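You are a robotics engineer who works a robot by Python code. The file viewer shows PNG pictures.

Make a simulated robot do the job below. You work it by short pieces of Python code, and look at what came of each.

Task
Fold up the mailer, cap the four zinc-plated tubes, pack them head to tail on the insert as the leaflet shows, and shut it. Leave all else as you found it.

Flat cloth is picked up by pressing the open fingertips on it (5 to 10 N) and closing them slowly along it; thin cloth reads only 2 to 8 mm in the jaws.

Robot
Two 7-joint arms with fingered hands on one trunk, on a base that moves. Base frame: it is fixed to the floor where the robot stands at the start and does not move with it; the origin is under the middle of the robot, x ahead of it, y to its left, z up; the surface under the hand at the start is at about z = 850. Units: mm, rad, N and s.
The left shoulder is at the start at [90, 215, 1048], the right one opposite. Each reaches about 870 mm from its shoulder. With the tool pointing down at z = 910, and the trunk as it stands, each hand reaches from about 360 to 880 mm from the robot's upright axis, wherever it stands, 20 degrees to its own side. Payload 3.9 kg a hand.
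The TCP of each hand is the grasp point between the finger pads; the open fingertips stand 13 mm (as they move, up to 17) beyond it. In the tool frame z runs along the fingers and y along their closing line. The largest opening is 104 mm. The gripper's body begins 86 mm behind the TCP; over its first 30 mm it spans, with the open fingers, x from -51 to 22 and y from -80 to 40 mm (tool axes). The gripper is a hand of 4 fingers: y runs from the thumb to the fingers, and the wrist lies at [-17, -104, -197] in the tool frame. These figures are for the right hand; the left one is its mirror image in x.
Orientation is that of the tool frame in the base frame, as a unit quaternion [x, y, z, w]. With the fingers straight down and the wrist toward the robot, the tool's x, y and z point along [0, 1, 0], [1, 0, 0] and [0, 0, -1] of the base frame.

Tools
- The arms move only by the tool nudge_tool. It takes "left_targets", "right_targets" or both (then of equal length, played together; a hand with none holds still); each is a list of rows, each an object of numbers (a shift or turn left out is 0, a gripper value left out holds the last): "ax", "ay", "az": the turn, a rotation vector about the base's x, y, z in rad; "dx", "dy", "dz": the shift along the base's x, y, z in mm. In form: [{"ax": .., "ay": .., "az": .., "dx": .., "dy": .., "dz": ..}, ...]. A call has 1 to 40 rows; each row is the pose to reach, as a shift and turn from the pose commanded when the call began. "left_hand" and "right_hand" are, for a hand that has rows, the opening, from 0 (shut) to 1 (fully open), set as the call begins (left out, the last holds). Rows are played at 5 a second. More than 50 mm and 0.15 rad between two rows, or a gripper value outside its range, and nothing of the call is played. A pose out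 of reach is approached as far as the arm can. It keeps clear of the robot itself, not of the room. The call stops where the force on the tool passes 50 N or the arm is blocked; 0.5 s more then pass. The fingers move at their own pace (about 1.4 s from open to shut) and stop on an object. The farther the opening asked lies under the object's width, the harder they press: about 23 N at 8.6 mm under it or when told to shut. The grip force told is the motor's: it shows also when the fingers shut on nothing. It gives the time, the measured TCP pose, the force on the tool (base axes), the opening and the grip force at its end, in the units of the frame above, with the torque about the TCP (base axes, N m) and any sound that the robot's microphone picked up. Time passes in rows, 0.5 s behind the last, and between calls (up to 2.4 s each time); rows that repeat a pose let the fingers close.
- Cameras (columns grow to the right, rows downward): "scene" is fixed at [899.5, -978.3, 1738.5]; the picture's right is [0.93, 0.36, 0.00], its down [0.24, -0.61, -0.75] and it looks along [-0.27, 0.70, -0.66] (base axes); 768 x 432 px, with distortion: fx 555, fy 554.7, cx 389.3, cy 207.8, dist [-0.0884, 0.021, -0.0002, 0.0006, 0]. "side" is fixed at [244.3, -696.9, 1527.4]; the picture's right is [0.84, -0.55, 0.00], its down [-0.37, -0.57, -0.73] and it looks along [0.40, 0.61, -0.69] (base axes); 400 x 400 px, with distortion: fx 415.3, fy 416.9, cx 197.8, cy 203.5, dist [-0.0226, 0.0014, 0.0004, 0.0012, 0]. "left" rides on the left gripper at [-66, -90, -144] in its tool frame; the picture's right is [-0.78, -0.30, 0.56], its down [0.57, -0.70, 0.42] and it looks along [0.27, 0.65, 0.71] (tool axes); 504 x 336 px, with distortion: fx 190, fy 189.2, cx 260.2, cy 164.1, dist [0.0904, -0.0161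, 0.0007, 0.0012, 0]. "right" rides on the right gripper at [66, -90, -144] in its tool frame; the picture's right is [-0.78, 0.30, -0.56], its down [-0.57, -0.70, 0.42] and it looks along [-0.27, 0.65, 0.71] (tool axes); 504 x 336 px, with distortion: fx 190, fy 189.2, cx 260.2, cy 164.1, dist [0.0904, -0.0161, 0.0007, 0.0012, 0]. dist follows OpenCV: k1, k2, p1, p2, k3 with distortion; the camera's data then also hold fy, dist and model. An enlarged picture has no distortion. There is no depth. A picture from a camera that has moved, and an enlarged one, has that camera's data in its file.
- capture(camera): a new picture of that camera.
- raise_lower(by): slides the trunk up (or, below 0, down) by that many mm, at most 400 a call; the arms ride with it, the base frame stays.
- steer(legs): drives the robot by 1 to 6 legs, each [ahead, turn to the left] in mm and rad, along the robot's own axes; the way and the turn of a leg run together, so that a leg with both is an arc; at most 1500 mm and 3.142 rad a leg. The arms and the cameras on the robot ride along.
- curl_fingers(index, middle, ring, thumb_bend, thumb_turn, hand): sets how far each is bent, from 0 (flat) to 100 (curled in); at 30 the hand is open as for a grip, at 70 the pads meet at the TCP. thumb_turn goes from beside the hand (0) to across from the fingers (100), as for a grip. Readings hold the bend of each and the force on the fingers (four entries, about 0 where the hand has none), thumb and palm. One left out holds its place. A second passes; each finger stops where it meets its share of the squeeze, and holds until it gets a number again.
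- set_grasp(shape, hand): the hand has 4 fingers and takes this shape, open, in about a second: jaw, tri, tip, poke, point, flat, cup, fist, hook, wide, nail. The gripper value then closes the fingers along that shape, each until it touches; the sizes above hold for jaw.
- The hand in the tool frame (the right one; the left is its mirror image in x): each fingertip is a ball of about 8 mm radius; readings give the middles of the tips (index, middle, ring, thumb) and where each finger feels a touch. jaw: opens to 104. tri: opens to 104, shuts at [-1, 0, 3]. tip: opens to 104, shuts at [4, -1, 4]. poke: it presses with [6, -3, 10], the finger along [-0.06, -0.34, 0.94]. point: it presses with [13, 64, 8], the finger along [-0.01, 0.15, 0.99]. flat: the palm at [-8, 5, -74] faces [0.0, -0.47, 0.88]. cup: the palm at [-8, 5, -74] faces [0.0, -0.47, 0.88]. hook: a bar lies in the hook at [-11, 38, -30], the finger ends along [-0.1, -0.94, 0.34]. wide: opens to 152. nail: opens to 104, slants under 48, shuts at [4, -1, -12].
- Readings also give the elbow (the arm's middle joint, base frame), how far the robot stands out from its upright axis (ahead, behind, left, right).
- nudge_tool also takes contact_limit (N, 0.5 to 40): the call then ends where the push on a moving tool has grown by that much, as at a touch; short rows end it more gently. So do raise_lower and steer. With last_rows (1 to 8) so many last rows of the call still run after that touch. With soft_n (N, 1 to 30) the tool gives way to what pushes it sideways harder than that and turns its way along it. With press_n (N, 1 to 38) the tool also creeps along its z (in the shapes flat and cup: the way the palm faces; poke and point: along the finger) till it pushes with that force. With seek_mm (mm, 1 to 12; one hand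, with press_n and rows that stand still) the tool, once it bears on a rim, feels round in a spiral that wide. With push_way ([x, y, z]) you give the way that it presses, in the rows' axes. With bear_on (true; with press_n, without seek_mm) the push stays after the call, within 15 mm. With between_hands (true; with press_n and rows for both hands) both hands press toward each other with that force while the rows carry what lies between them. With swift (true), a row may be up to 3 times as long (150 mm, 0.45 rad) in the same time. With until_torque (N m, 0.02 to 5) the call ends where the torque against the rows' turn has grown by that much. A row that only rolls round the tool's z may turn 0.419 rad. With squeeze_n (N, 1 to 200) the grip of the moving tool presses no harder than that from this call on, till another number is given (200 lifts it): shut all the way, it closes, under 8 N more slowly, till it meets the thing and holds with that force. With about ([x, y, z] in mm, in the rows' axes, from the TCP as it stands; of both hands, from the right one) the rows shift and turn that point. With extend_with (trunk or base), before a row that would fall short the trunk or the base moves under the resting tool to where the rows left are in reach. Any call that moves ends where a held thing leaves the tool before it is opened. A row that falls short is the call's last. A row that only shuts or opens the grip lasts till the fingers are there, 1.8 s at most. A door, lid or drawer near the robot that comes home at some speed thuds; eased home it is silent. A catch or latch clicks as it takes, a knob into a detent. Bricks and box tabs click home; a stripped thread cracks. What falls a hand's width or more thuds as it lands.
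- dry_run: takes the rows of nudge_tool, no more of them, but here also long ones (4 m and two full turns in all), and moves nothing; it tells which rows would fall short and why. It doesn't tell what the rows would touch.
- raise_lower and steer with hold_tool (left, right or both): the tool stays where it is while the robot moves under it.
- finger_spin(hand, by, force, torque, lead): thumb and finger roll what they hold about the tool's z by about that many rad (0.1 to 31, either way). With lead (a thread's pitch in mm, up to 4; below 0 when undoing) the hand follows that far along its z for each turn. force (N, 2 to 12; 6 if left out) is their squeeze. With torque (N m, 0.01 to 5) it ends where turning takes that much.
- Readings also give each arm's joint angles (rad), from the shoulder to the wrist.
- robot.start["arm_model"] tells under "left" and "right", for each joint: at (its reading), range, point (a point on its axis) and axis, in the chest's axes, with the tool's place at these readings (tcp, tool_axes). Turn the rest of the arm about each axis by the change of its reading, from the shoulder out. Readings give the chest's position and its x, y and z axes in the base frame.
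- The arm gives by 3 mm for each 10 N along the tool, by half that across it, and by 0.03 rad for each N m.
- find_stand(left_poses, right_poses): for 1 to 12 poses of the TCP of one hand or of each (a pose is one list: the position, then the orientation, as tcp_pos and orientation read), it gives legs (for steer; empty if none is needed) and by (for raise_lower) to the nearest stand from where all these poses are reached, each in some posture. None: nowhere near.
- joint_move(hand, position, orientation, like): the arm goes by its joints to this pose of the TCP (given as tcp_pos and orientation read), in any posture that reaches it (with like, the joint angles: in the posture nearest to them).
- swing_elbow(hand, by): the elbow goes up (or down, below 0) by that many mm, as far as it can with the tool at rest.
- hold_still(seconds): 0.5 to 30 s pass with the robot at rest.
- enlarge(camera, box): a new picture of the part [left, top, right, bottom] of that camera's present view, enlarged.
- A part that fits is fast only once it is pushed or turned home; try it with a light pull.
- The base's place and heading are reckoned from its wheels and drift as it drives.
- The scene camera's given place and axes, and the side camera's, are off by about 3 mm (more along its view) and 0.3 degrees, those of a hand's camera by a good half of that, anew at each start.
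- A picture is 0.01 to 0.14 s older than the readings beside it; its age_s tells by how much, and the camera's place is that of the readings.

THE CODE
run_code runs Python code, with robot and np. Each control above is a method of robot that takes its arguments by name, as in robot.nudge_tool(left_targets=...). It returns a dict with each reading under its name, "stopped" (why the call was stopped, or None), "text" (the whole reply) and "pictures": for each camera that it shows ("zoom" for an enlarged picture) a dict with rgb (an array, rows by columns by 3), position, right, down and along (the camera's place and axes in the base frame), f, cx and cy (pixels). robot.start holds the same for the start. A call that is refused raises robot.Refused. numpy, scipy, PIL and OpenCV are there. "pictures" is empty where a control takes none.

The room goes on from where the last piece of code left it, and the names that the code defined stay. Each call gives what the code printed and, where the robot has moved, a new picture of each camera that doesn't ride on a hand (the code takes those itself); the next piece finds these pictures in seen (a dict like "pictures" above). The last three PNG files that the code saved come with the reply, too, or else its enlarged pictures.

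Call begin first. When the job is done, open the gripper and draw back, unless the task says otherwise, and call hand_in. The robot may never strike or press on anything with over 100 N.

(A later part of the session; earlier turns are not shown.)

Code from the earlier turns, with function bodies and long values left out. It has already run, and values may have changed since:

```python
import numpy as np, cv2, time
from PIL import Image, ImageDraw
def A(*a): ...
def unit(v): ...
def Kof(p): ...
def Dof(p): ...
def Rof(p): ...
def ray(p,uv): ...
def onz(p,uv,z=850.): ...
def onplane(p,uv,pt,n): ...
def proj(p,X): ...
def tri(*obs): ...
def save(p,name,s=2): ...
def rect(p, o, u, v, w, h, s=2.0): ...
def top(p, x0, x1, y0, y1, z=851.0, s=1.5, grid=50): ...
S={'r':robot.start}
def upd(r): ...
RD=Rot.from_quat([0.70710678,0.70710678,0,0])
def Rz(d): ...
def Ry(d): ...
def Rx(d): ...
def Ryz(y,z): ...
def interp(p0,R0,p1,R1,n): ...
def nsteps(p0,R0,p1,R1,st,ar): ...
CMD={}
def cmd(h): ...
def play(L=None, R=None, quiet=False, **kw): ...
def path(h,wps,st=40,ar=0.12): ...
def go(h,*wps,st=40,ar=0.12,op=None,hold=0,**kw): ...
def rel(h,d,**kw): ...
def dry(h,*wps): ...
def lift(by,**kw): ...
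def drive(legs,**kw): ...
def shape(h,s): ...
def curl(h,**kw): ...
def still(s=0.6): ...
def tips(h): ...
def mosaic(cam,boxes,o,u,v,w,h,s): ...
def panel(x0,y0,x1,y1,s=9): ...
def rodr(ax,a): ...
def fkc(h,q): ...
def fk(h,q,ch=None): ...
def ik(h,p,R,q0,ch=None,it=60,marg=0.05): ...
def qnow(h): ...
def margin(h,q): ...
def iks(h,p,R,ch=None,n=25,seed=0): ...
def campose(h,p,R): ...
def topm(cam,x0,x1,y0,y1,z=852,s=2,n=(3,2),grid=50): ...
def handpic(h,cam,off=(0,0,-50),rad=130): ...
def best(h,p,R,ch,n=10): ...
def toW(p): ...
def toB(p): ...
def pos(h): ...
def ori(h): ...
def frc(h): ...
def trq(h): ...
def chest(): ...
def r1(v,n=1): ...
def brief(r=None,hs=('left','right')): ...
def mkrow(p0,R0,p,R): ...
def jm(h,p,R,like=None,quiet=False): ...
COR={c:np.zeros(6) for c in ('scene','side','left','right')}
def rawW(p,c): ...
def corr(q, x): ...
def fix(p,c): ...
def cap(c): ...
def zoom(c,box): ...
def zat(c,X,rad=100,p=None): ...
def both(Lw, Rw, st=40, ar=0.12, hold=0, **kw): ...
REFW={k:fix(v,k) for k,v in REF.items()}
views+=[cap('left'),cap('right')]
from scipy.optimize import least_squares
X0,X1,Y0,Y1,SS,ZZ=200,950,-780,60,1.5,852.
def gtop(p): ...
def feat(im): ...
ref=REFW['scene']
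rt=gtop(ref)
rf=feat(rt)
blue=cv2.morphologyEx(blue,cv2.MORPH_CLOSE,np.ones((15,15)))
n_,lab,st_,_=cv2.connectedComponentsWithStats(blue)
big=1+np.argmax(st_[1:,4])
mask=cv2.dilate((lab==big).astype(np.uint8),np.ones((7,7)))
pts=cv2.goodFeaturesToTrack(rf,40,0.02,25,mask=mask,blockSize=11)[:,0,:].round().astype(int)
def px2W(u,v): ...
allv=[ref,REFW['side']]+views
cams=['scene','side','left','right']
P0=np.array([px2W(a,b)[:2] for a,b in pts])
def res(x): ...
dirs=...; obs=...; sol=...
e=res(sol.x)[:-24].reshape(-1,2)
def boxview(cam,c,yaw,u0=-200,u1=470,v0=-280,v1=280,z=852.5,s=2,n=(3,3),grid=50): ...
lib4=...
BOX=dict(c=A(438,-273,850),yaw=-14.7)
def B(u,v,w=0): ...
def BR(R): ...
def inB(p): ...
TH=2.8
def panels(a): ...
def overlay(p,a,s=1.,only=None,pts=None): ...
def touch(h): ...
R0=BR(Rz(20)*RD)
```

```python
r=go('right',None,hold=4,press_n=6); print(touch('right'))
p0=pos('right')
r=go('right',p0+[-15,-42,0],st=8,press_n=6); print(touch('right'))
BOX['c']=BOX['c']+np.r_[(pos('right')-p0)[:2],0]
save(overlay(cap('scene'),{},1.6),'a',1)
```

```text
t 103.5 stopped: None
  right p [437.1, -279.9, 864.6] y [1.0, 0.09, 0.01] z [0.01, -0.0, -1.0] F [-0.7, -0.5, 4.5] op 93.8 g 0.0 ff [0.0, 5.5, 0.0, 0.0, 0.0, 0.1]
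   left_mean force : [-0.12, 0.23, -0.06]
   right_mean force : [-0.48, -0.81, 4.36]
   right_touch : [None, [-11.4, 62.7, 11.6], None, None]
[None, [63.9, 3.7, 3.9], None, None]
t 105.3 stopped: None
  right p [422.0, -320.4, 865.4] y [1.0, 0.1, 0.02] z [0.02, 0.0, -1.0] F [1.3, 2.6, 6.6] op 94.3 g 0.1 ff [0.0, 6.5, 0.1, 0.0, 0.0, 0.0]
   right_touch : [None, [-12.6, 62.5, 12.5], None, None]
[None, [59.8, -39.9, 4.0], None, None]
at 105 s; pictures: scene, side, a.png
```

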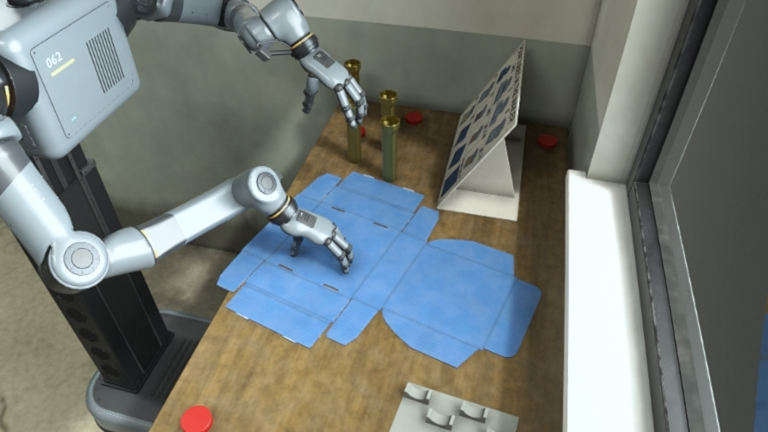

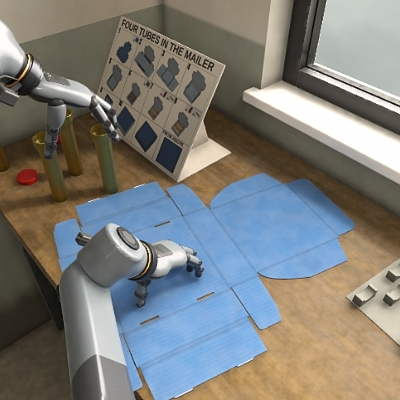

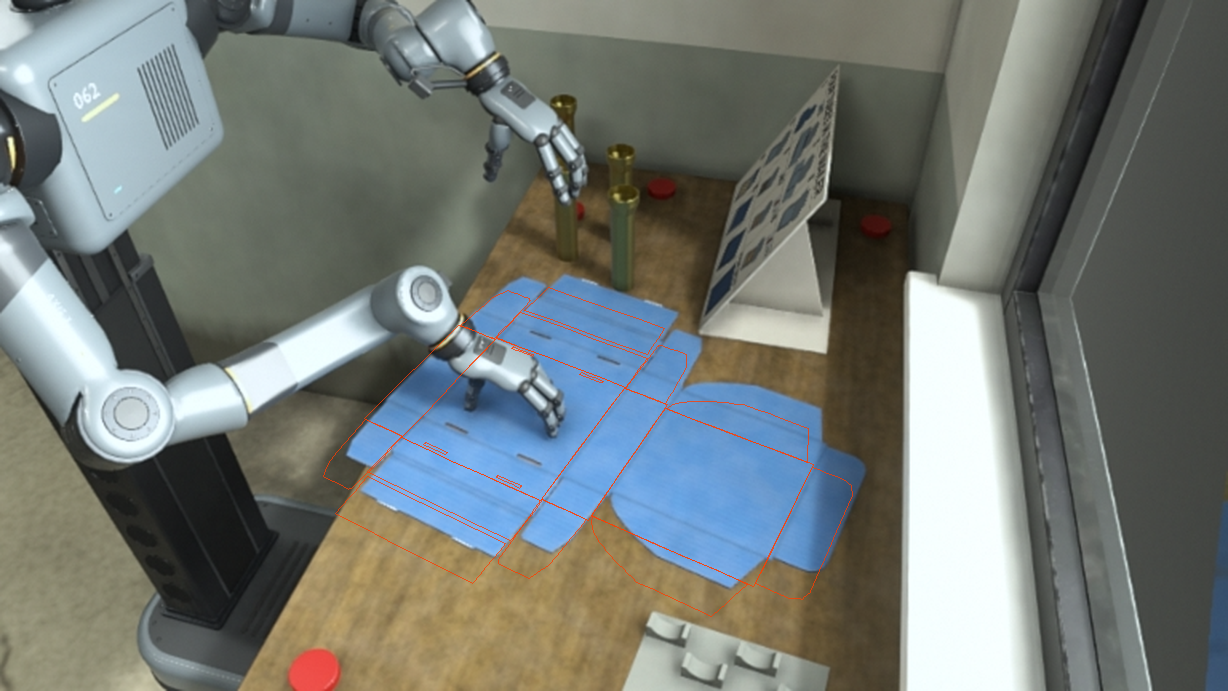

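```python
BOX['c']=A(438,-273,850)
lib5 = r'''
TUBES={'A':A(494,0),'B':A(385,58),'C':A(461,122),'D':A(319,278)}
def segd(p0,p1,q0,q1,n=12):
    P=np.linspace(p0,p1,n); d=q1-q0; t=np.clip(((P-q0)@d)/(d@d),0,1); return np.linalg.norm(P-(q0+t[:,None]*d),axis=1).min()
def caps(h,q,ch=None):
    p,R,P=fk(h,q,ch); s=1 if h=='right' else -1; T=lambda v:p+R@A(v[0]*s,v[1],v[2])
    return [('upper',P[1],P[3],58),('fore',P[3],P[5],52),('wrist',P[5],T([-17,-50,-125]),48),('palm',T([-14,-50,-125]),T([-12,20,-80]),42),('cam',T([66,-90,-144]),T([30,-75,-155]),26)]
def clear(h,q,ch=None):
    w=(1e9,'')
    for nm,a,b,r in caps(h,q,ch):
        for k,c in TUBES.items():
            d=segd(a,b,A(c[0],c[1],850),A(c[0],c[1],1005))-r-26
            if d<w[0]: w=(d,nm+'-tube'+k)
        P=np.linspace(a,b,8)
        for k,d in (('wall',410-P[:,1].max()-r),('backwall',935-P[:,0].max()-r),('table',(np.where(P[:,0]>260,P[:,2]-850,np.hypot(260-P[:,0],np.maximum(P[:,2]-850,0)))).min()-r)):
            if d<w[0]: w=(d,nm+'-'+k)
        for y in np.linspace(-90,320,9):
            d=segd(a,b,A(637,y,850),A(795,y,1112))-r
            if d<w[0]: w=(d,nm+'-leaflet')
    return round(float(w[0])),w[1]
def check(h,*wps,st=40,ar=0.15):
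    q=qnow(h); w=(1e9,''); mm=9; allok=True
    for p,R in path(h,wps,st,ar):
        q,ok=ik(h,p,R,q); allok&=ok; c=clear(h,q); mm=min(mm,margin(h,q).min())
        if c[0]<w[0]: w=c
    print('check',h,'ok' if allok else 'IK FAIL','clear',w,'joint margin',round(mm,2),'q',r1(q,2))
    return allok and w[0]>0
def at(h,X,R,off):
    # TCP pose that brings the tool point off (right-hand coordinates) to X
    o=A(off).copy()
    if h=='left': o[0]*=-1
    return (A(X)-R.apply(o),R)
DOWN=[0,0,-1]
'''
open('lib5.py','w').write(lib5); exec(lib5)
rel('right',[0,0,60],quiet=True)
shape('right','flat'); shape('left','flat'); still(1.0); print(S['r']['right_fingertips'],S['r']['left_fingertips'])
FL=A(-11,102,-8)
RL=BR(Rz(-15)*RD); RR=BR(Rz(35)*RD)
check('left',at('left',B(30,90,60),RL,FL),at('left',B(30,90,3),RL,FL)); check('right',at('right',B(30,-110,60),RR,FL),at('right',B(30,-110,3),RR,FL))
```

```text
flat [[15.8, 95.1, -23.9], [-11.2, 103.2, -16.7], [-38.1, 95.5, -21.8], [47.5, 51.8, -45.7]] [0.0, 2.0, 2.0, 77.0, 4.0]
flat [[-16.9, 91.8, -20.1], [11.5, 102.4, -16.2], [38.6, 89.9, -17.4], [-51.1, 49.7, -44.2]] [2.0, 2.0, 6.0, 33.0, 6.0]
[[17.2, 95.9, -24.1], [-11.1, 105.2, -18.6], [-39.0, 97.4, -24.2], [39.7, 56.4, -46.3]] [[-16.6, 95.0, -24.2], [10.9, 105.7, -19.1], [39.3, 96.7, -23.3], [-41.0, 55.6, -47.3]]
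check left ok clear (33, 'palm-table') joint margin 0.21 q [0.17, 0.87, -0.78, 1.85, 0.51, -0.73, 0.38]
check right ok clear (33, 'palm-table') joint margin 0.41 q [0.34, 0.79, -1.18, 1.94, 0.03, -0.94, 1.09]
at 111 s; pictures: scene, side
```

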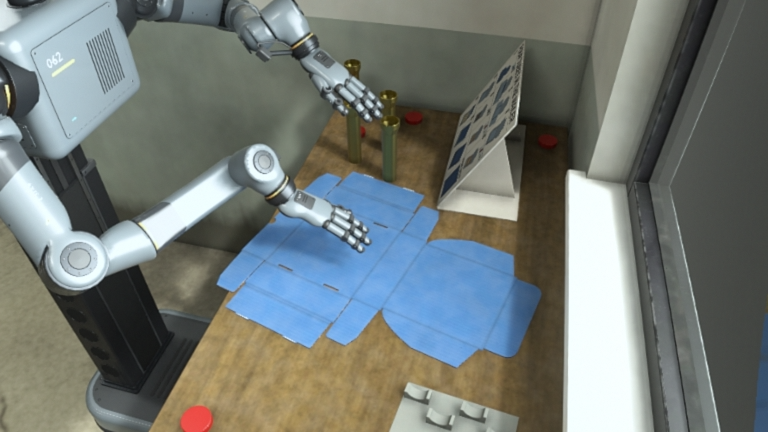

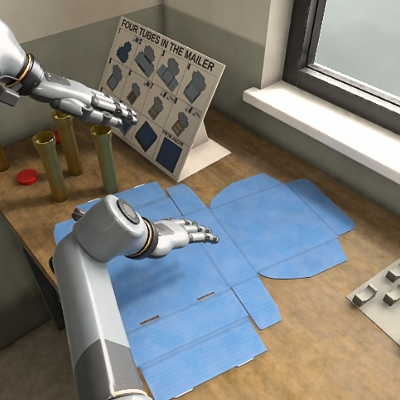

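```python
FL=A(-11,105,-10.5)
go('right',at('right',B(30,-110,20),RR,FL),quiet=True)
go('left',at('left',B(30,90,120),RL,FL),at('left',B(30,90,20),RL,FL),quiet=True)
print(toW(S['r']['left_elbow']),clear('left',qnow('left')))
for h in ('left','right'):
    rel(h,[0,0,-30],st=4,contact_limit=2.5); print(touch(h))
```

```text
[  17.4   88.3 1123.5] (46, 'palm-table')
t 117.6 stopped: stopped in row 8 (left hand): the force on the tool changed by as much as was asked; the commanded pose now lies on the row's line, as far along as the tool got
  left p [393.1, -150.9, 837.2] y [0.87, -0.5, 0.01] z [0.01, -0.0, -1.0] F [1.2, -0.5, 1.9] op 96.4 g 0.1 ff [0.1, 2.0, 0.0, 0.1, 0.0, 0.1]
   left_touch : [None, [11.3, 107.0, -15.5], None, None]
   stopped in row 8 (left hand) : the force on the tool changed by as much as was asked; the commanded pose now lies on the row's line, as far along as the tool got
[None, [31.6, 89.8, 3.8], None, None]
t 119.3 stopped: stopped in row 6 (right hand): the force on the tool changed by as much as was asked; the commanded pose now lies on the row's line, as far along as the tool got
  right p [336.2, -416.3, 839.9] y [0.94, 0.34, -0.01] z [-0.01, -0.01, -1.0] F [-0.8, 0.1, 0.2] op 0.1 g 0.2 ff [0.0, 1.1, 0.1, 0.0, 0.0, 0.1]
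   left_touch : [None, [11.2, 102.8, -11.0], None, None]
   right_touch : [None, [-11.3, 106.1, -14.3], None, None]
   stopped in row 6 (right hand) : the force on the tool changed by as much as was asked; the commanded pose now lies on the row's line, as far along as the tool got
[None, [31.7, -113.2, 2.8], None, None]
at 119 s; pictures: scene, side
```

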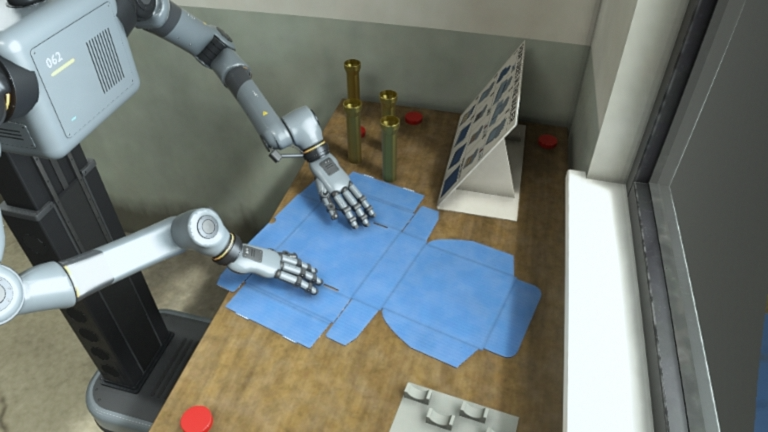

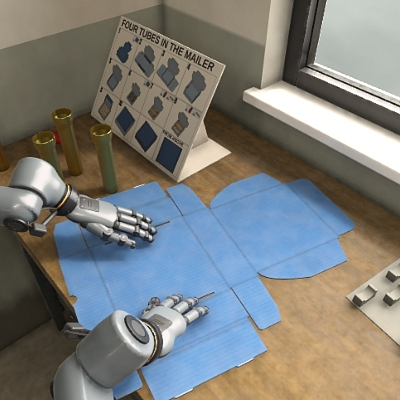

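```python
def rigid(h,c1,yaw1):
    p,R=cmd(h); Q=Rz(yaw1-BOX['yaw']); return (A(c1[0],c1[1],850)+Q.apply(p-BOX['c']),Q*R)
both([cmd('left')[0]+[0,0,-2]],[cmd('right')[0]+[0,0,-2]],hold=1)
both([rigid('left',(425,-313),-13)],[rigid('right',(425,-313),-13)],st=8)
BOX['c']=A(425,-313,850); BOX['yaw']=-13
save(overlay(cap('scene'),{},1.6),'a',1)
```

```text
t 120.0 stopped: None
  left p [392.4, -152.4, 838.5] y [0.87, -0.5, 0.03] z [0.02, -0.01, -1.0] F [-1.8, 1.0, 4.3] op 96.4 g 0.1 ff [0.1, 4.0, 0.0, 0.0, 0.0, 0.1]
  right p [335.8, -415.3, 839.9] y [0.94, 0.34, -0.01] z [-0.01, -0.01, -1.0] F [1.3, 0.8, 2.4] op 0.1 g 0.1 ff [0.0, 2.7, 0.1, 0.1, 0.0, 0.0]
   left_touch : [None, [10.6, 105.5, -13.7], None, None]
   right_touch : [None, [-10.6, 105.8, -14.1], None, None]
t 121.7 stopped: None
  left p [377.7, -193.0, 837.8] y [0.88, -0.47, 0.02] z [0.02, -0.01, -1.0] F [-0.2, 0.9, 3.2] op 96.4 g 0.1 ff [0.0, 2.7, 0.1, 0.1, 0.1, 0.0]
  right p [327.5, -459.1, 839.7] y [0.93, 0.37, -0.0] z [-0.0, -0.01, -1.0] F [1.8, 1.9, 2.9] op 0.1 g 0.1 ff [0.0, 3.0, 0.0, 0.0, 0.0, 0.0]
   left_touch : [None, [10.5, 105.8, -14.0], None, None]
   right_touch : [None, [-11.2, 106.7, -14.2], None, None]
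at 122 s; pictures: scene, side, a.png
```

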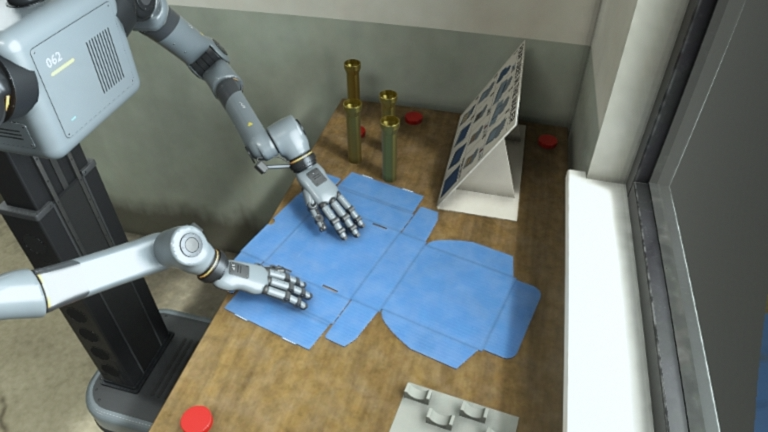

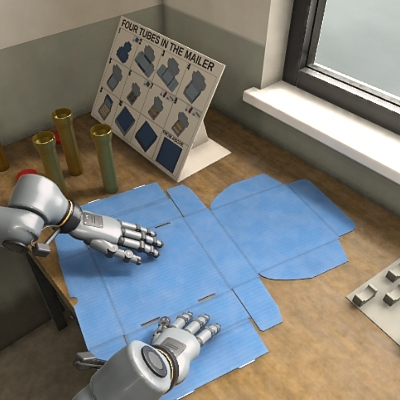

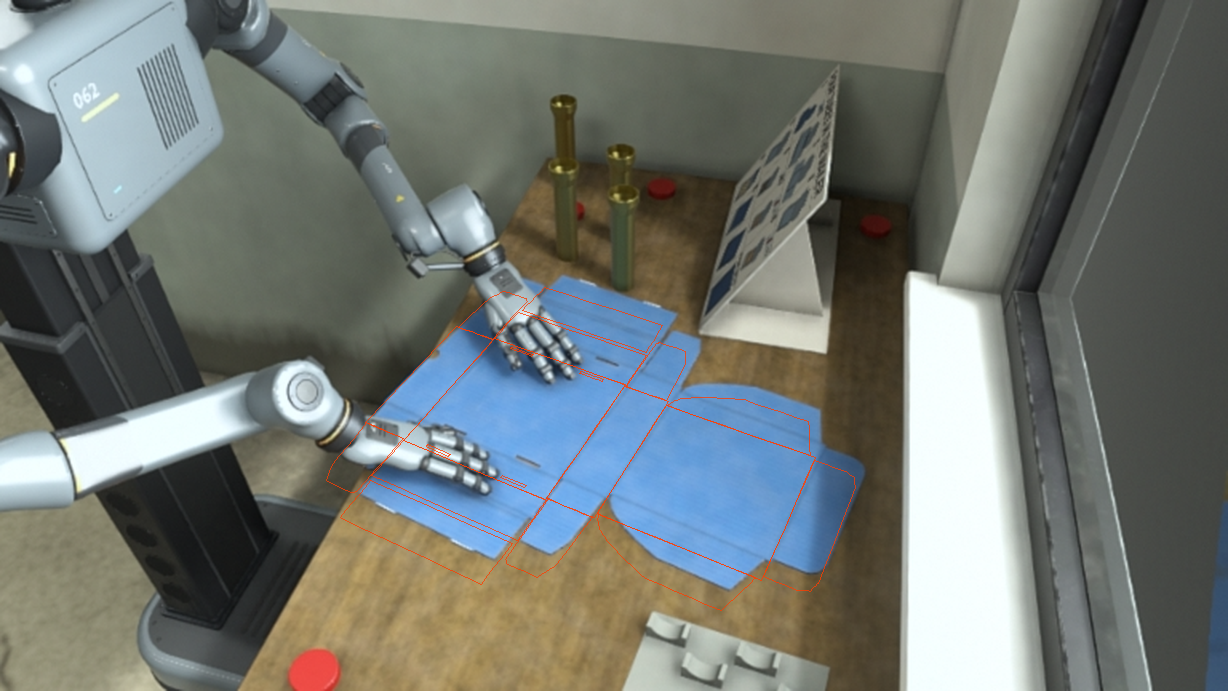

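```python
BOX['c']=A(437,-275,850); BOX['yaw']=-14.7
both([cmd('left')[0]+[0,0,25]],[cmd('right')[0]+[0,0,25]],quiet=True)
both([at('left',B(30,80,12),RL,FL)],[at('right',B(30,-95,12),RR,FL)],quiet=True)
both([at('left',B(30,80,-3),RL,FL)],[at('right',B(30,-95,-1),RR,FL)],st=5,quiet=True)
both([None],[None],hold=5,press_n=10,push_way=DOWN); print(touch('left'),touch('right'),S['r']['left_fingertips'])
both([rigid('left',(425,-313),-13)],[rigid('right',(425,-313),-13)],st=6,press_n=10,push_way=DOWN)
BOX['c']=A(425,-313,850); BOX['yaw']=-13
save(overlay(cap('scene'),{},1.6),'a',1)
```

```text
t 127.5 stopped: None
  left p [390.7, -162.6, 833.9] y [0.87, -0.5, 0.03] z [0.03, -0.01, -1.0] F [-1.1, 1.0, 8.7] op 96.4 g 0.0 ff [0.0, 8.4, 0.1, 0.1, 0.0, 0.0]
  right p [341.0, -401.8, 834.6] y [0.94, 0.35, 0.03] z [0.03, 0.01, -1.0] F [-2.4, -1.1, 7.5] op 0.1 g 0.1 ff [0.0, 7.9, 0.0, 0.1, 0.0, 0.0]
   left_mean force : [-0.84, 0.77, 6.84]
   left_touch : [None, [11.8, 107.2, -15.5], None, None]
   right_mean force : [-1.68, -0.81, 5.68]
   right_touch : [None, [-11.2, 106.7, -15.0], None, None]
[None, [32.8, 80.6, 2.4], None, None] [None, [32.8, -95.3, 2.6], None, None] [[-16.6, 95.0, -24.2], [11.1, 107.0, -20.8], [39.1, 96.8, -23.3], [-41.0, 55.6, -47.3]]
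t 129.6 stopped: None
  left p [376.5, -198.0, 834.3] y [0.89, -0.46, 0.03] z [0.03, -0.02, -1.0] F [1.7, 4.9, 10.3] op 96.4 g 0.1 ff [0.0, 10.4, 0.0, 0.0, 0.0, 0.1]
  right p [333.5, -438.3, 833.2] y [0.93, 0.38, 0.03] z [0.03, 0.01, -1.0] F [0.1, 2.6, 9.5] op 0.1 g 0.1 ff [0.1, 8.3, 0.5, 0.0, 0.0, 0.1]
   left_touch : [None, [11.1, 104.6, -13.9], None, None]
   right_touch : [None, [-10.0, 107.5, -16.7], [-38.9, 96.7, -16.7], None]
at 130 s; pictures: scene, side, a.png
```

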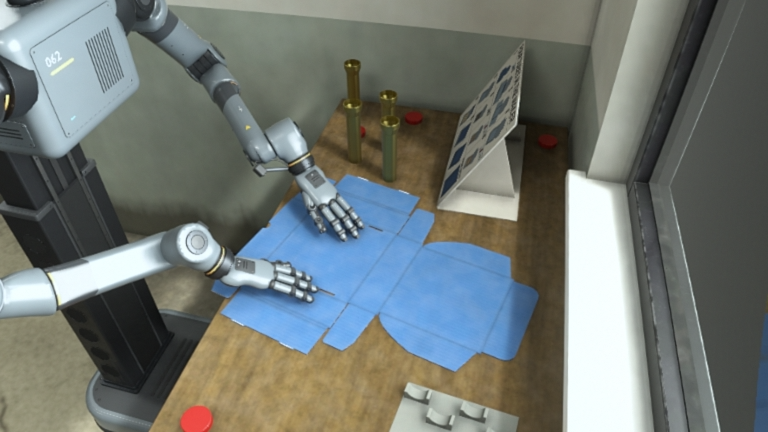

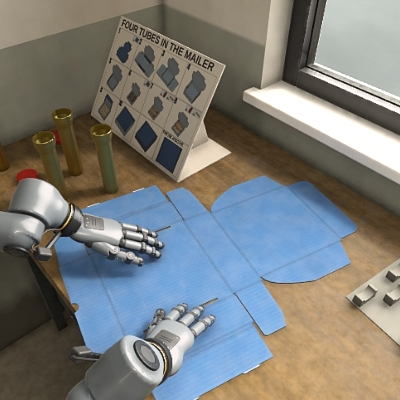

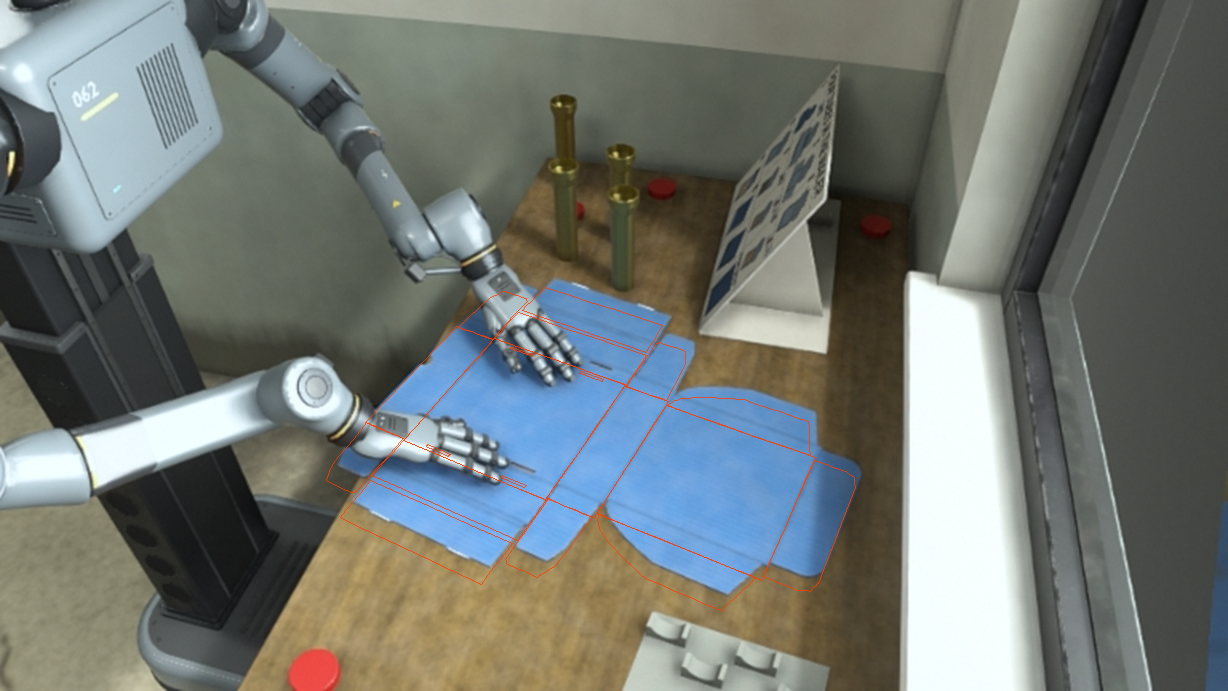

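```python
lib6 = r'''
from scipy.optimize import minimize
from scipy.ndimage import map_coordinates
ANG={}
def grads(p,sig):
    im=p['rgb'].astype(np.float32); s=im.sum(2)+20
    f=im[:,:,2]/s*4; g=np.log(s)*0.8; out=[]
    for ch in (f,g):
        b=cv2.GaussianBlur(ch,(0,0),sig); out.append((cv2.Sobel(b,cv2.CV_32F,1,0)/8*sig,cv2.Sobel(b,cv2.CV_32F,0,1)/8*sig))
    blue=cv2.dilate((im[:,:,2]>im[:,:,0]*1.25+5).astype(np.uint8),np.ones((int(4*sig)+3,)*2)).astype(np.float32)
    return [(a*blue,b*blue) for a,b in out]
def edgepts(a,only):
    P=[];D=[]
    for k,poly in panels(a).items():
        if only and not any(k==o or (o=='slot' and k.startswith('slot')) for o in only): continue
        for i in range(len(poly)):
            p0,p1=poly[i],poly[(i+1)%len(poly)]; L=np.linalg.norm(p1-p0); n=int(round(L/6.+0.013))
            if n<1: continue
            t=(np.arange(n)+.5)/n; P.append(p0+t[:,None]*(p1-p0)); D.append(np.tile((p1-p0)/L,(n,1)))
    return np.vstack(P),np.vstack(D)
def score(pics,G,c,yaw,a,only):
    P,D=edgepts(a,only); Q=Rz(yaw); W=Q.apply(P)+c; W2=W+Q.apply(D); s=0
    for p,g in zip(pics,G):
        ok=((W-p['position'])@p['along'])>30
        u=proj(p,W[ok]); d=proj(p,W2[ok])-u; d/=np.linalg.norm(d,axis=1)[:,None]+1e-9
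        m=0
        for gx,gy in g:
            m=m+(map_coordinates(gx,[u[:,1],u[:,0]],order=1)*d[:,1]-map_coordinates(gy,[u[:,1],u[:,0]],order=1)*d[:,0])**2
        s+=np.tanh(np.sqrt(m)/0.08).sum()
    return s/len(P)
def fitbox(pics,only=None,free=(),pose=True,sigs=(6,3,1.5),rng=0):
    x=np.r_[BOX['c'][:2],BOX['yaw']*3,[ANG.get(k,0.) for k in free]]
    idx=list(range(0 if pose else 3,len(x)))
    def f(y,G):
        xx=x.copy(); xx[idx]=y; a=dict(ANG); a.update(zip(free,xx[3:]))
        return -score(pics,G,A(xx[0],xx[1],850),xx[2]/3,a,only)
    for i,sg in enumerate(sigs):
        G=[grads(p,sg) for p in pics]; y=x[idx]
        if i==0 and rng:
            rs=np.random.RandomState(0); C=[y]+[y+rs.uniform(-rng,rng,len(y)) for _ in range(120)]; y=min(C,key=lambda v:f(v,G))
        r=minimize(f,y,args=(G,),method='Nelder-Mead',options=dict(initial_simplex=np.vstack([y,y+np.eye(len(y))*sg*0.7]),xatol=0.1,fatol=1e-4,maxfev=300))
        x[idx]=r.x
    BOX['c']=A(x[0],x[1],850); BOX['yaw']=x[2]/3; ANG.update(zip(free,[float(v) for v in x[3:]]))
    print('box',r1(BOX['c'][:2]),round(BOX['yaw'],2),{k:round(ANG[k],1) for k in free},'score',round(-r.fun,3))
def look(X=None,rad=190,cams=('scene','side')):
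    X=B(30,0,30) if X is None else X
    return [zat(c,X,rad) for c in cams]
def show(pics,a='cur',only=None,name='a',h=600,pts=None):
    a=ANG if isinstance(a,str) else a
    ims=[overlay(p,a,h/p['rgb'].shape[0],only,pts) for p in pics]; hh=min(i.shape[0] for i in ims)
    save(np.hstack([i[:hh] for i in ims]),name,1)
'''
open('lib6.py','w').write(lib6); exec(lib6)
both([cmd('left')[0]+[0,0,80]],[cmd('right')[0]+[0,0,80]],quiet=True)
shape('left','point'); shape('right','nail')
go('right',None,op=0.42,hold=5,quiet=True); print(S['r']['right_fingertips'])
curl('right',index=0,middle=0,ring=0); still(1.5); print(S['r']['right_fingertips'],S['r']['left_fingertips'])
BOX['c']=A(430,-288,850); BOX['yaw']=-14.3
pics=look(B(100,0,0),260); fitbox(pics,rng=6); show(pics)
```

```text
point [[-12.8, 64.6, -0.8], [10.8, -8.1, -50.6], [30.2, -11.8, -55.2], [-21.6, 32.8, -25.9]] [29.0, 97.0, 96.0, 93.0, 83.0]
nail [[12.0, 60.6, 1.8], [-11.5, -3.0, -41.2], [-30.0, -6.7, -49.1], [10.8, -52.6, 4.1]] [30.0, 90.0, 93.0, 32.0, 91.0]
[[10.1, 29.5, -12.0], [-10.7, -4.2, -45.4], [-29.9, -7.2, -54.2], [1.0, -29.8, -13.1]]
[[11.1, 49.4, -6.9], [-10.9, 7.3, -23.3], [-30.6, 1.2, -32.0], [1.0, -29.8, -13.1]] [41.0, 79.0, 82.0, 41.0, 100.0] [0.0, 0.1, 0.1, 0.0, 0.1, 0.0]
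[[15.2, 84.8, -15.7], [-10.8, 51.3, -5.9], [-33.3, 38.6, -10.8], [1.0, -29.8, -13.1]] [[-13.1, 61.8, 0.3], [11.0, -7.3, -55.3], [30.0, -10.0, -60.5], [-19.4, 30.6, -25.8]]
box [433.2, -290.5] -13.7 {} score 0.853
at 137 s; pictures: scene, side, a.png
```

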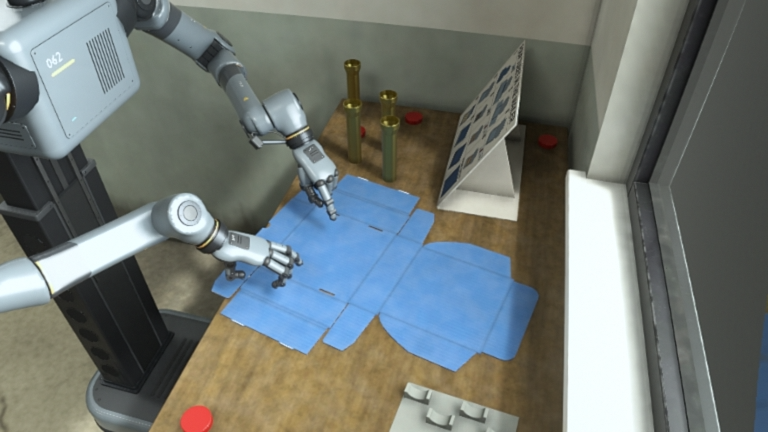

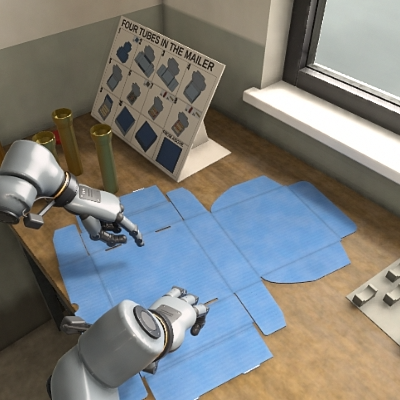

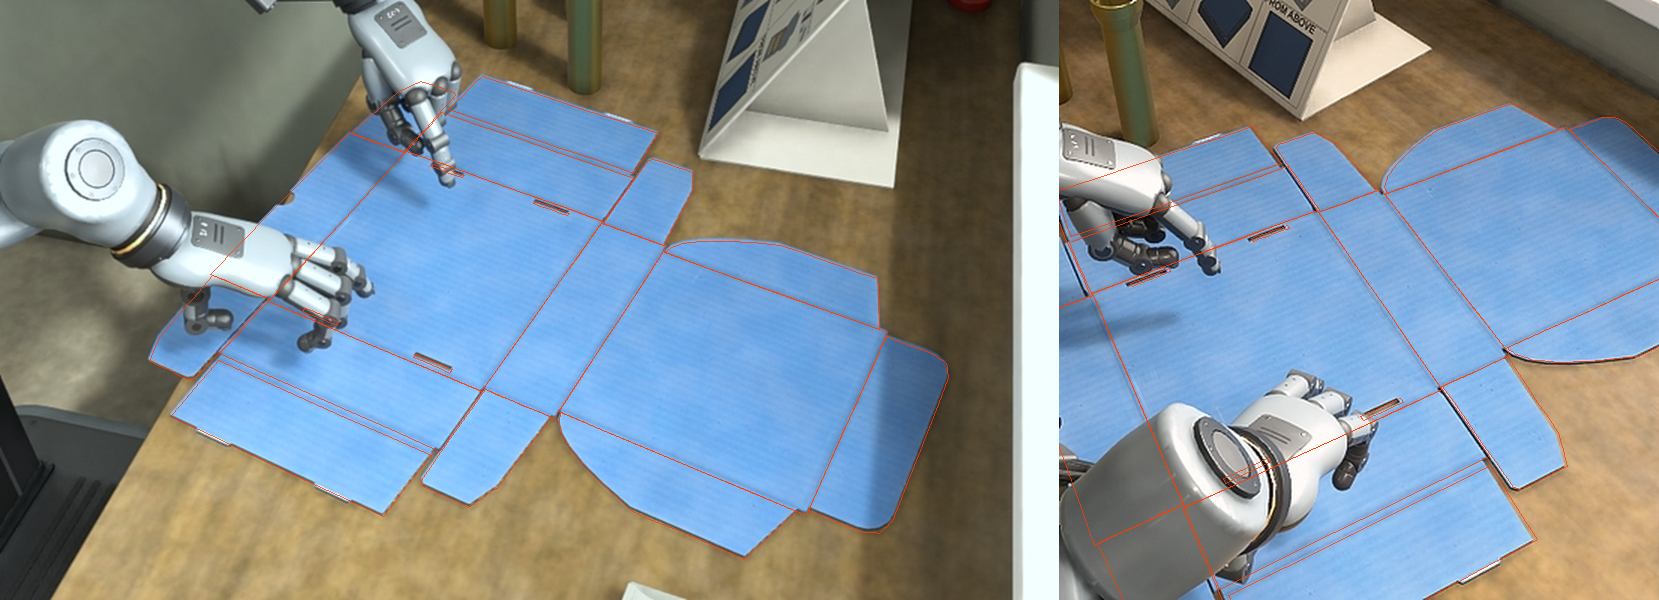

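```python
still(3); print(S['r']['right_fingertips'])
go('right',([330,-520,960],Rz(14)*Rx(-30)*RD),quiet=True); still(0.5)
X=tips('right')[3]; z=zat('scene',X,45)
R=ori('right')
im=rect(z,X+R.apply([0,-55,-55]),R.apply([0,1,0]),R.apply([0,0,1]),90,80,8)
im=Image.fromarray(im); d=ImageDraw.Draw(im,'RGBA')
for k in range(-50,31,10):
    d.line([((55+k)*8,0),((55+k)*8,640)],fill=(255,255,0,70)); d.line([(0,(55+k)*8),(720,(55+k)*8)],fill=(255,255,0,70))
d.ellipse([47*8,47*8,63*8,63*8],outline=(255,0,0,255)); im.save('a.png')
print('view dir in tool',R.inv().apply(unit(X-z['position'])).round(2).tolist())
```

```text
[[17.4, 97.9, -26.4], [-11.1, 98.2, -13.1], [-38.8, 89.0, -18.4], [1.0, -31.0, -13.1]]
view dir in tool [0.9, -0.28, 0.34]
at 142 s; pictures: scene, side, a.png
```

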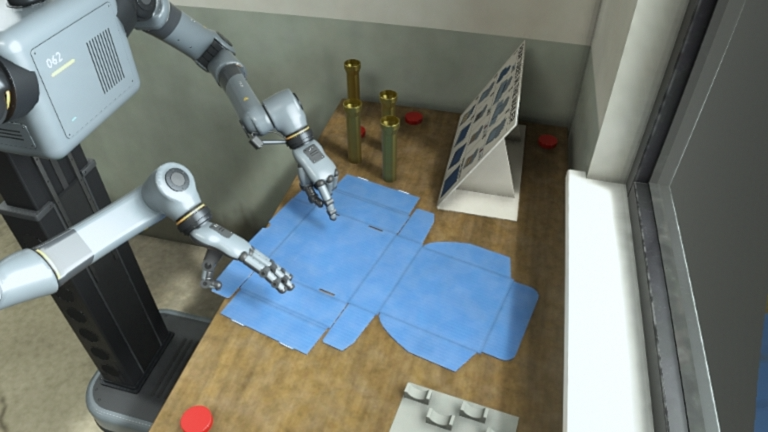

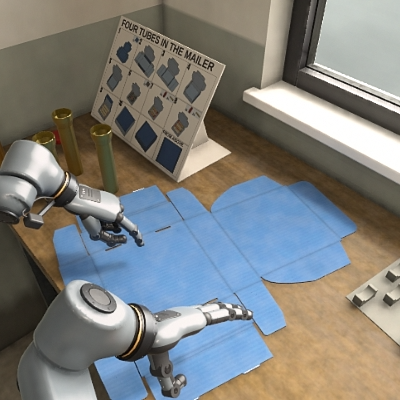

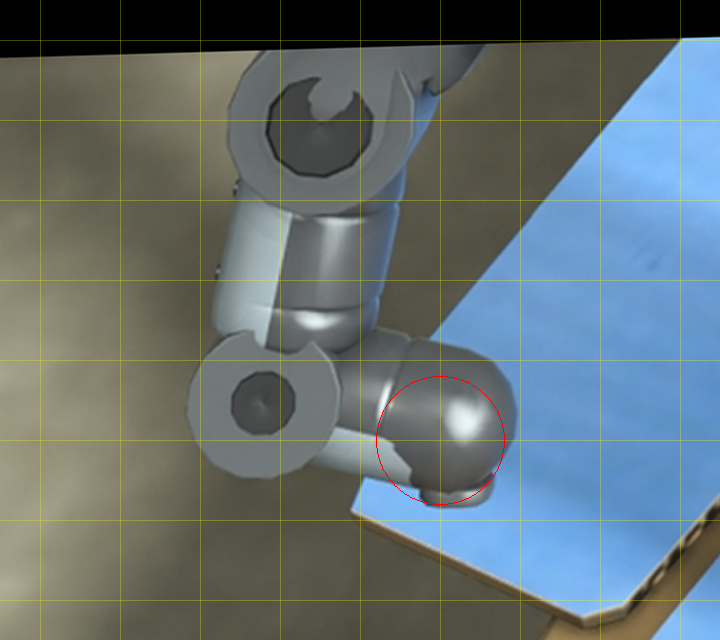

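```python
shape('left','jaw')
Rh=BR(Rz(-25)*RD)
print(check('left',(B(45,55,80),Rh),(B(45,55,14),Rh)))
go('left',(B(45,55,80),Rh),(B(45,55,25),Rh),op=1.0,hold=2,quiet=True)
print([r1(inB(t)) for t in tips('left')])
rel('left',[0,0,-16],st=3,contact_limit=3,quiet=True)
go('left',None,hold=6,press_n=10,bear_on=True); print(touch('left'))
THB=A(S['r']['right_fingertips'][3]); print(S['r']['right_fingertips'])
Rt=BR(Rz(20)*Ry(-20)*RD)
wps=[at('right',B(-205,-98,70),Rt,THB),at('right',B(-200,-98,-12),Rt,THB)]
if check('right',*wps) or True:
    dry('right',*wps)
```

```text
jaw [[-11.9, 59.7, 2.5], [10.7, 54.6, 4.2], [33.9, 49.4, 1.7], [-1.8, -55.9, 3.7]] [31.0, 33.0, 37.0, 35.0, 97.0]
check left ok clear (52, 'palm-table') joint margin 0.51 q [0.52, 0.58, -0.84, 1.51, 0.69, -0.82, 0.14]
True
[[93.8, 16.4, 16.2], [104.3, 37.6, 14.8], [114.0, 59.0, 17.4], [-9.2, 77.6, 22.4]]
t 148.7 stopped: None
  left p [488.4, -249.9, 866.0] y [0.77, -0.64, -0.02] z [-0.01, 0.01, -1.0] F [-2.1, 1.7, 9.9] op 100.6 g 0.1 ff [0.1, 10.5, 0.0, 0.0, 0.0, 0.0]
   left_mean force : [-1.67, 0.83, 8.07]
   left_still pressing with : 10
   left_touch : [None, [10.1, 62.7, 12.1], None, None]
   right_mean force : [-0.06, 0.32, -0.11]
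[None, [104.7, 34.5, 2.9], None, None]
[[17.4, 97.9, -26.4], [-10.8, 104.5, -18.8], [-38.8, 96.0, -23.4], [1.0, -31.0, -13.1]]
check right ok clear (29, 'palm-table') joint margin 0.24 q [0.22, 0.58, -1.5, 1.81, -0.79, -1.23, 1.75]
every row is in reach
right fingertips at the last pose, as now bent (base frame): [[369.0, -267.0, 884.0], [384.0, -292.0, 878.0], [382.0, -322.0, 880.0], [257.0, -311.0, 830.0]]
at 149 s; pictures: scene, side
```

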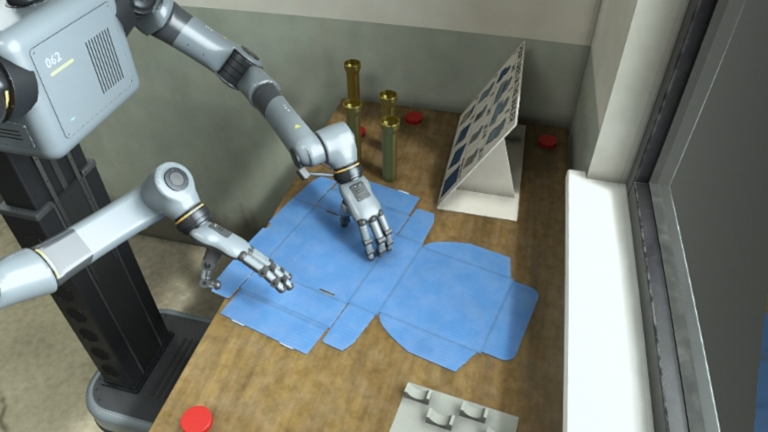

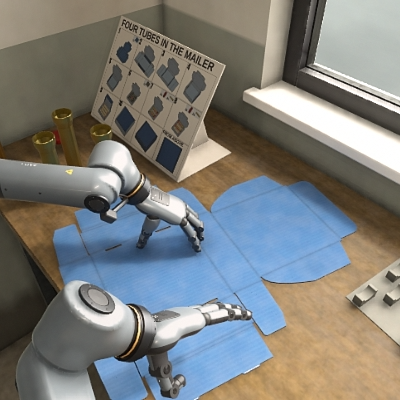

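```python
rel('left',[0,0,15],quiet=True)
Rh=BR(Rz(-25)*Ry(-2.5)*RD)
go('left',(B(-27,55,26),Rh),hold=1,quiet=True)
print([r1(inB(t)) for t in tips('left')])
rel('left',[0,0,-16],st=3,contact_limit=3,quiet=True)
go('left',None,hold=6,press_n=10,bear_on=True); print(touch('left'))
go('right',*wps)
go('right',at('right',B(-171,-98,-12),Rt,THB),st=6,contact_limit=3); print(inB(tips('right')[3]),tips('right')[3],touch('right'))
show(look(B(-140,-60,0),110))
```

```text
[[22.3, 17.5, 20.1], [32.3, 38.4, 18.9], [42.0, 60.4, 21.2], [-81.5, 77.7, 19.3]]
t 153.4 stopped: None
  left p [420.0, -231.4, 863.5] y [0.78, -0.62, 0.03] z [0.02, -0.02, -1.0] F [-2.1, 0.9, 9.3] op 101.4 g 0.0 ff [0.0, 7.7, 0.0, 0.0, 1.8, 0.0]
   left_mean force : [-1.92, 0.14, 7.98]
   left_still pressing with : 10
   left_touch : [None, [12.0, 61.6, 11.4], None, [-0.2, -60.6, 9.8]]
   right_mean force : [0.05, 0.09, -0.17]
[None, [34.4, 38.9, 3.9], None, [-81.5, 79.5, 1.9]]
t 155.7 stopped: None
  right p [242.2, -340.0, 828.1] y [0.95, 0.1, 0.31] z [0.31, 0.05, -0.95] F [-0.5, 1.1, 0.8] op 115.4 g 0.1 ff [0.0, 0.0, 0.0, 0.1, 0.0, 0.0]
   left_still pressing with : 10
   left_touch : [None, [10.4, 63.6, 12.5], None, [-0.2, -60.1, 8.8]]
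t 157.3 stopped: None
  right p [273.9, -347.6, 829.5] y [0.95, 0.1, 0.31] z [0.3, 0.05, -0.95] F [0.5, 0.7, -0.3] op 115.4 g 0.1 ff [0.0, 0.1, 0.0, 0.1, 0.0, 0.0]
   left_still pressing with : 10
   left_touch : [None, [11.8, 62.9, 12.0], None, [0.0, -60.2, 7.3]]
[-172.7 -103.7  -17.8] [ 240.8 -350.3  832.2] None
at 158 s; pictures: scene, side, a.png
```

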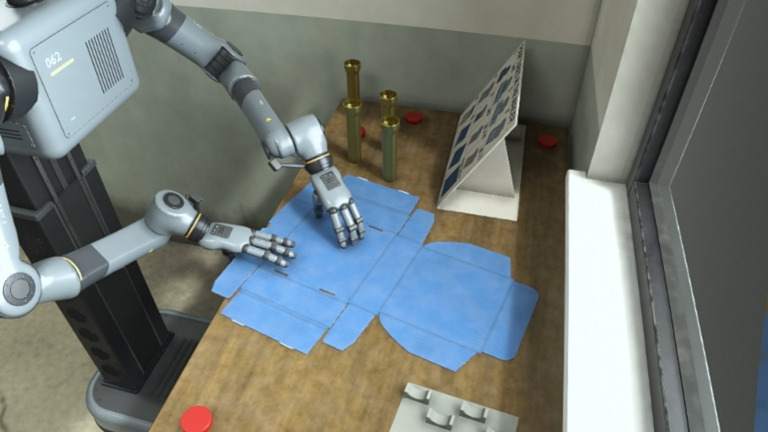

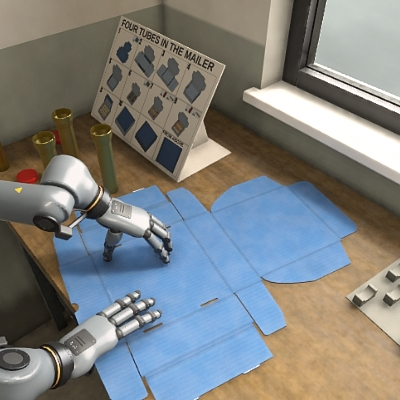

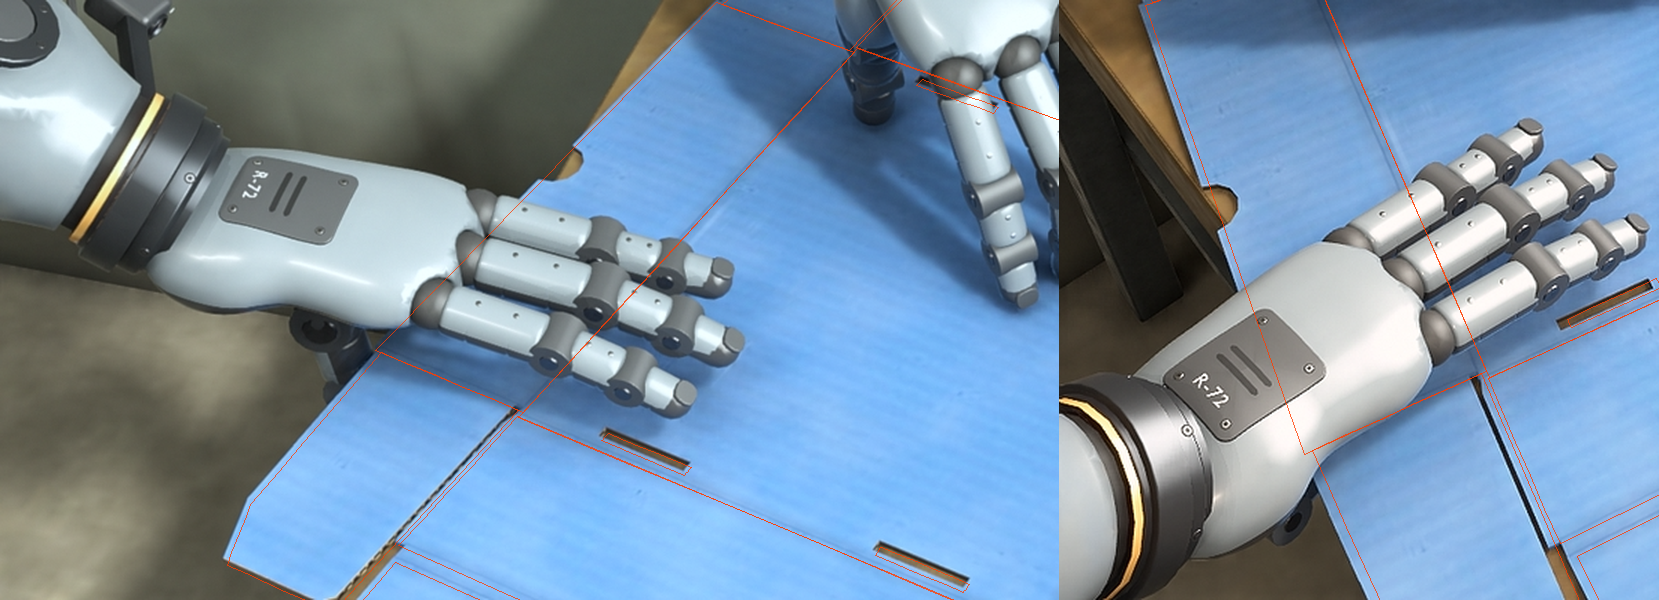

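```python
def free(h):
    return max(S['r'][h+'_finger forces'])<0.5 and np.linalg.norm(frc(h))<3
def cmd(h):
    if h in CMD and not free(h): return CMD[h]
    return pos(h),ori(h)
fitbox(look(B(100,0,0),260),sigs=(3,1.5))
def arcF(th,v,r=59,d=11.5):
    t=np.radians(th); return B(-109.5-r*np.cos(t)-d*np.sin(t),v,2.8+r*np.sin(t)-d*np.cos(t))
for th,v in ((0,-98),(8,-98),(18,-95),(30,-80)):
    go('right',at('right',arcF(th,v),Rt,THB),st=5,quiet=True)
    print(th,r1(inB(tips('right')[3])),touch('right'),S['r']['right_finger forces'],r1(frc('right')),S['r']['left_finger forces'])
ANG['F']=30
pics=look(B(-60,0,0),190); fitbox(pics,free=('F',),rng=3); show(pics)
```

```text
box [432.9, -290.7] -13.68 {} score 0.876
0 [-167.3, -97.7, -10.6] None [0.0, 0.0, 0.1, 0.0, 0.0, 0.0] [-0.7, -0.1, -0.1] [0.0, 7.9, 0.0, 0.1, 2.6, 0.0]
8 [-167.6, -98.1, -2.0] [None, None, None, [-167.1, -98.4, 4.5]] [0.1, 0.1, 0.0, 0.1, 2.1, 0.1] [0.2, 0.3, -1.6] [0.0, 6.4, 0.0, 0.0, 3.5, 0.1]
18 [-169.7, -96.2, 7.7] [None, None, None, [-168.0, -95.5, 14.8]] [0.0, 0.0, 0.0, 0.1, 4.0, 0.1] [0.3, -0.7, -3.8] [0.0, 8.0, 0.1, 0.0, 2.6, 0.0]
30 [-167.4, -81.4, 18.0] [None, None, None, [-166.0, -81.6, 23.9]] [0.0, 0.0, 0.0, 0.0, 4.9, 0.0] [-1.8, -3.0, -4.3] [0.0, 7.5, 0.1, 0.1, 3.5, 0.1]
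box [430.0, -282.1] -14.42 {'F': 22.4} score 0.591
at 163 s; pictures: scene, side, a.png
```

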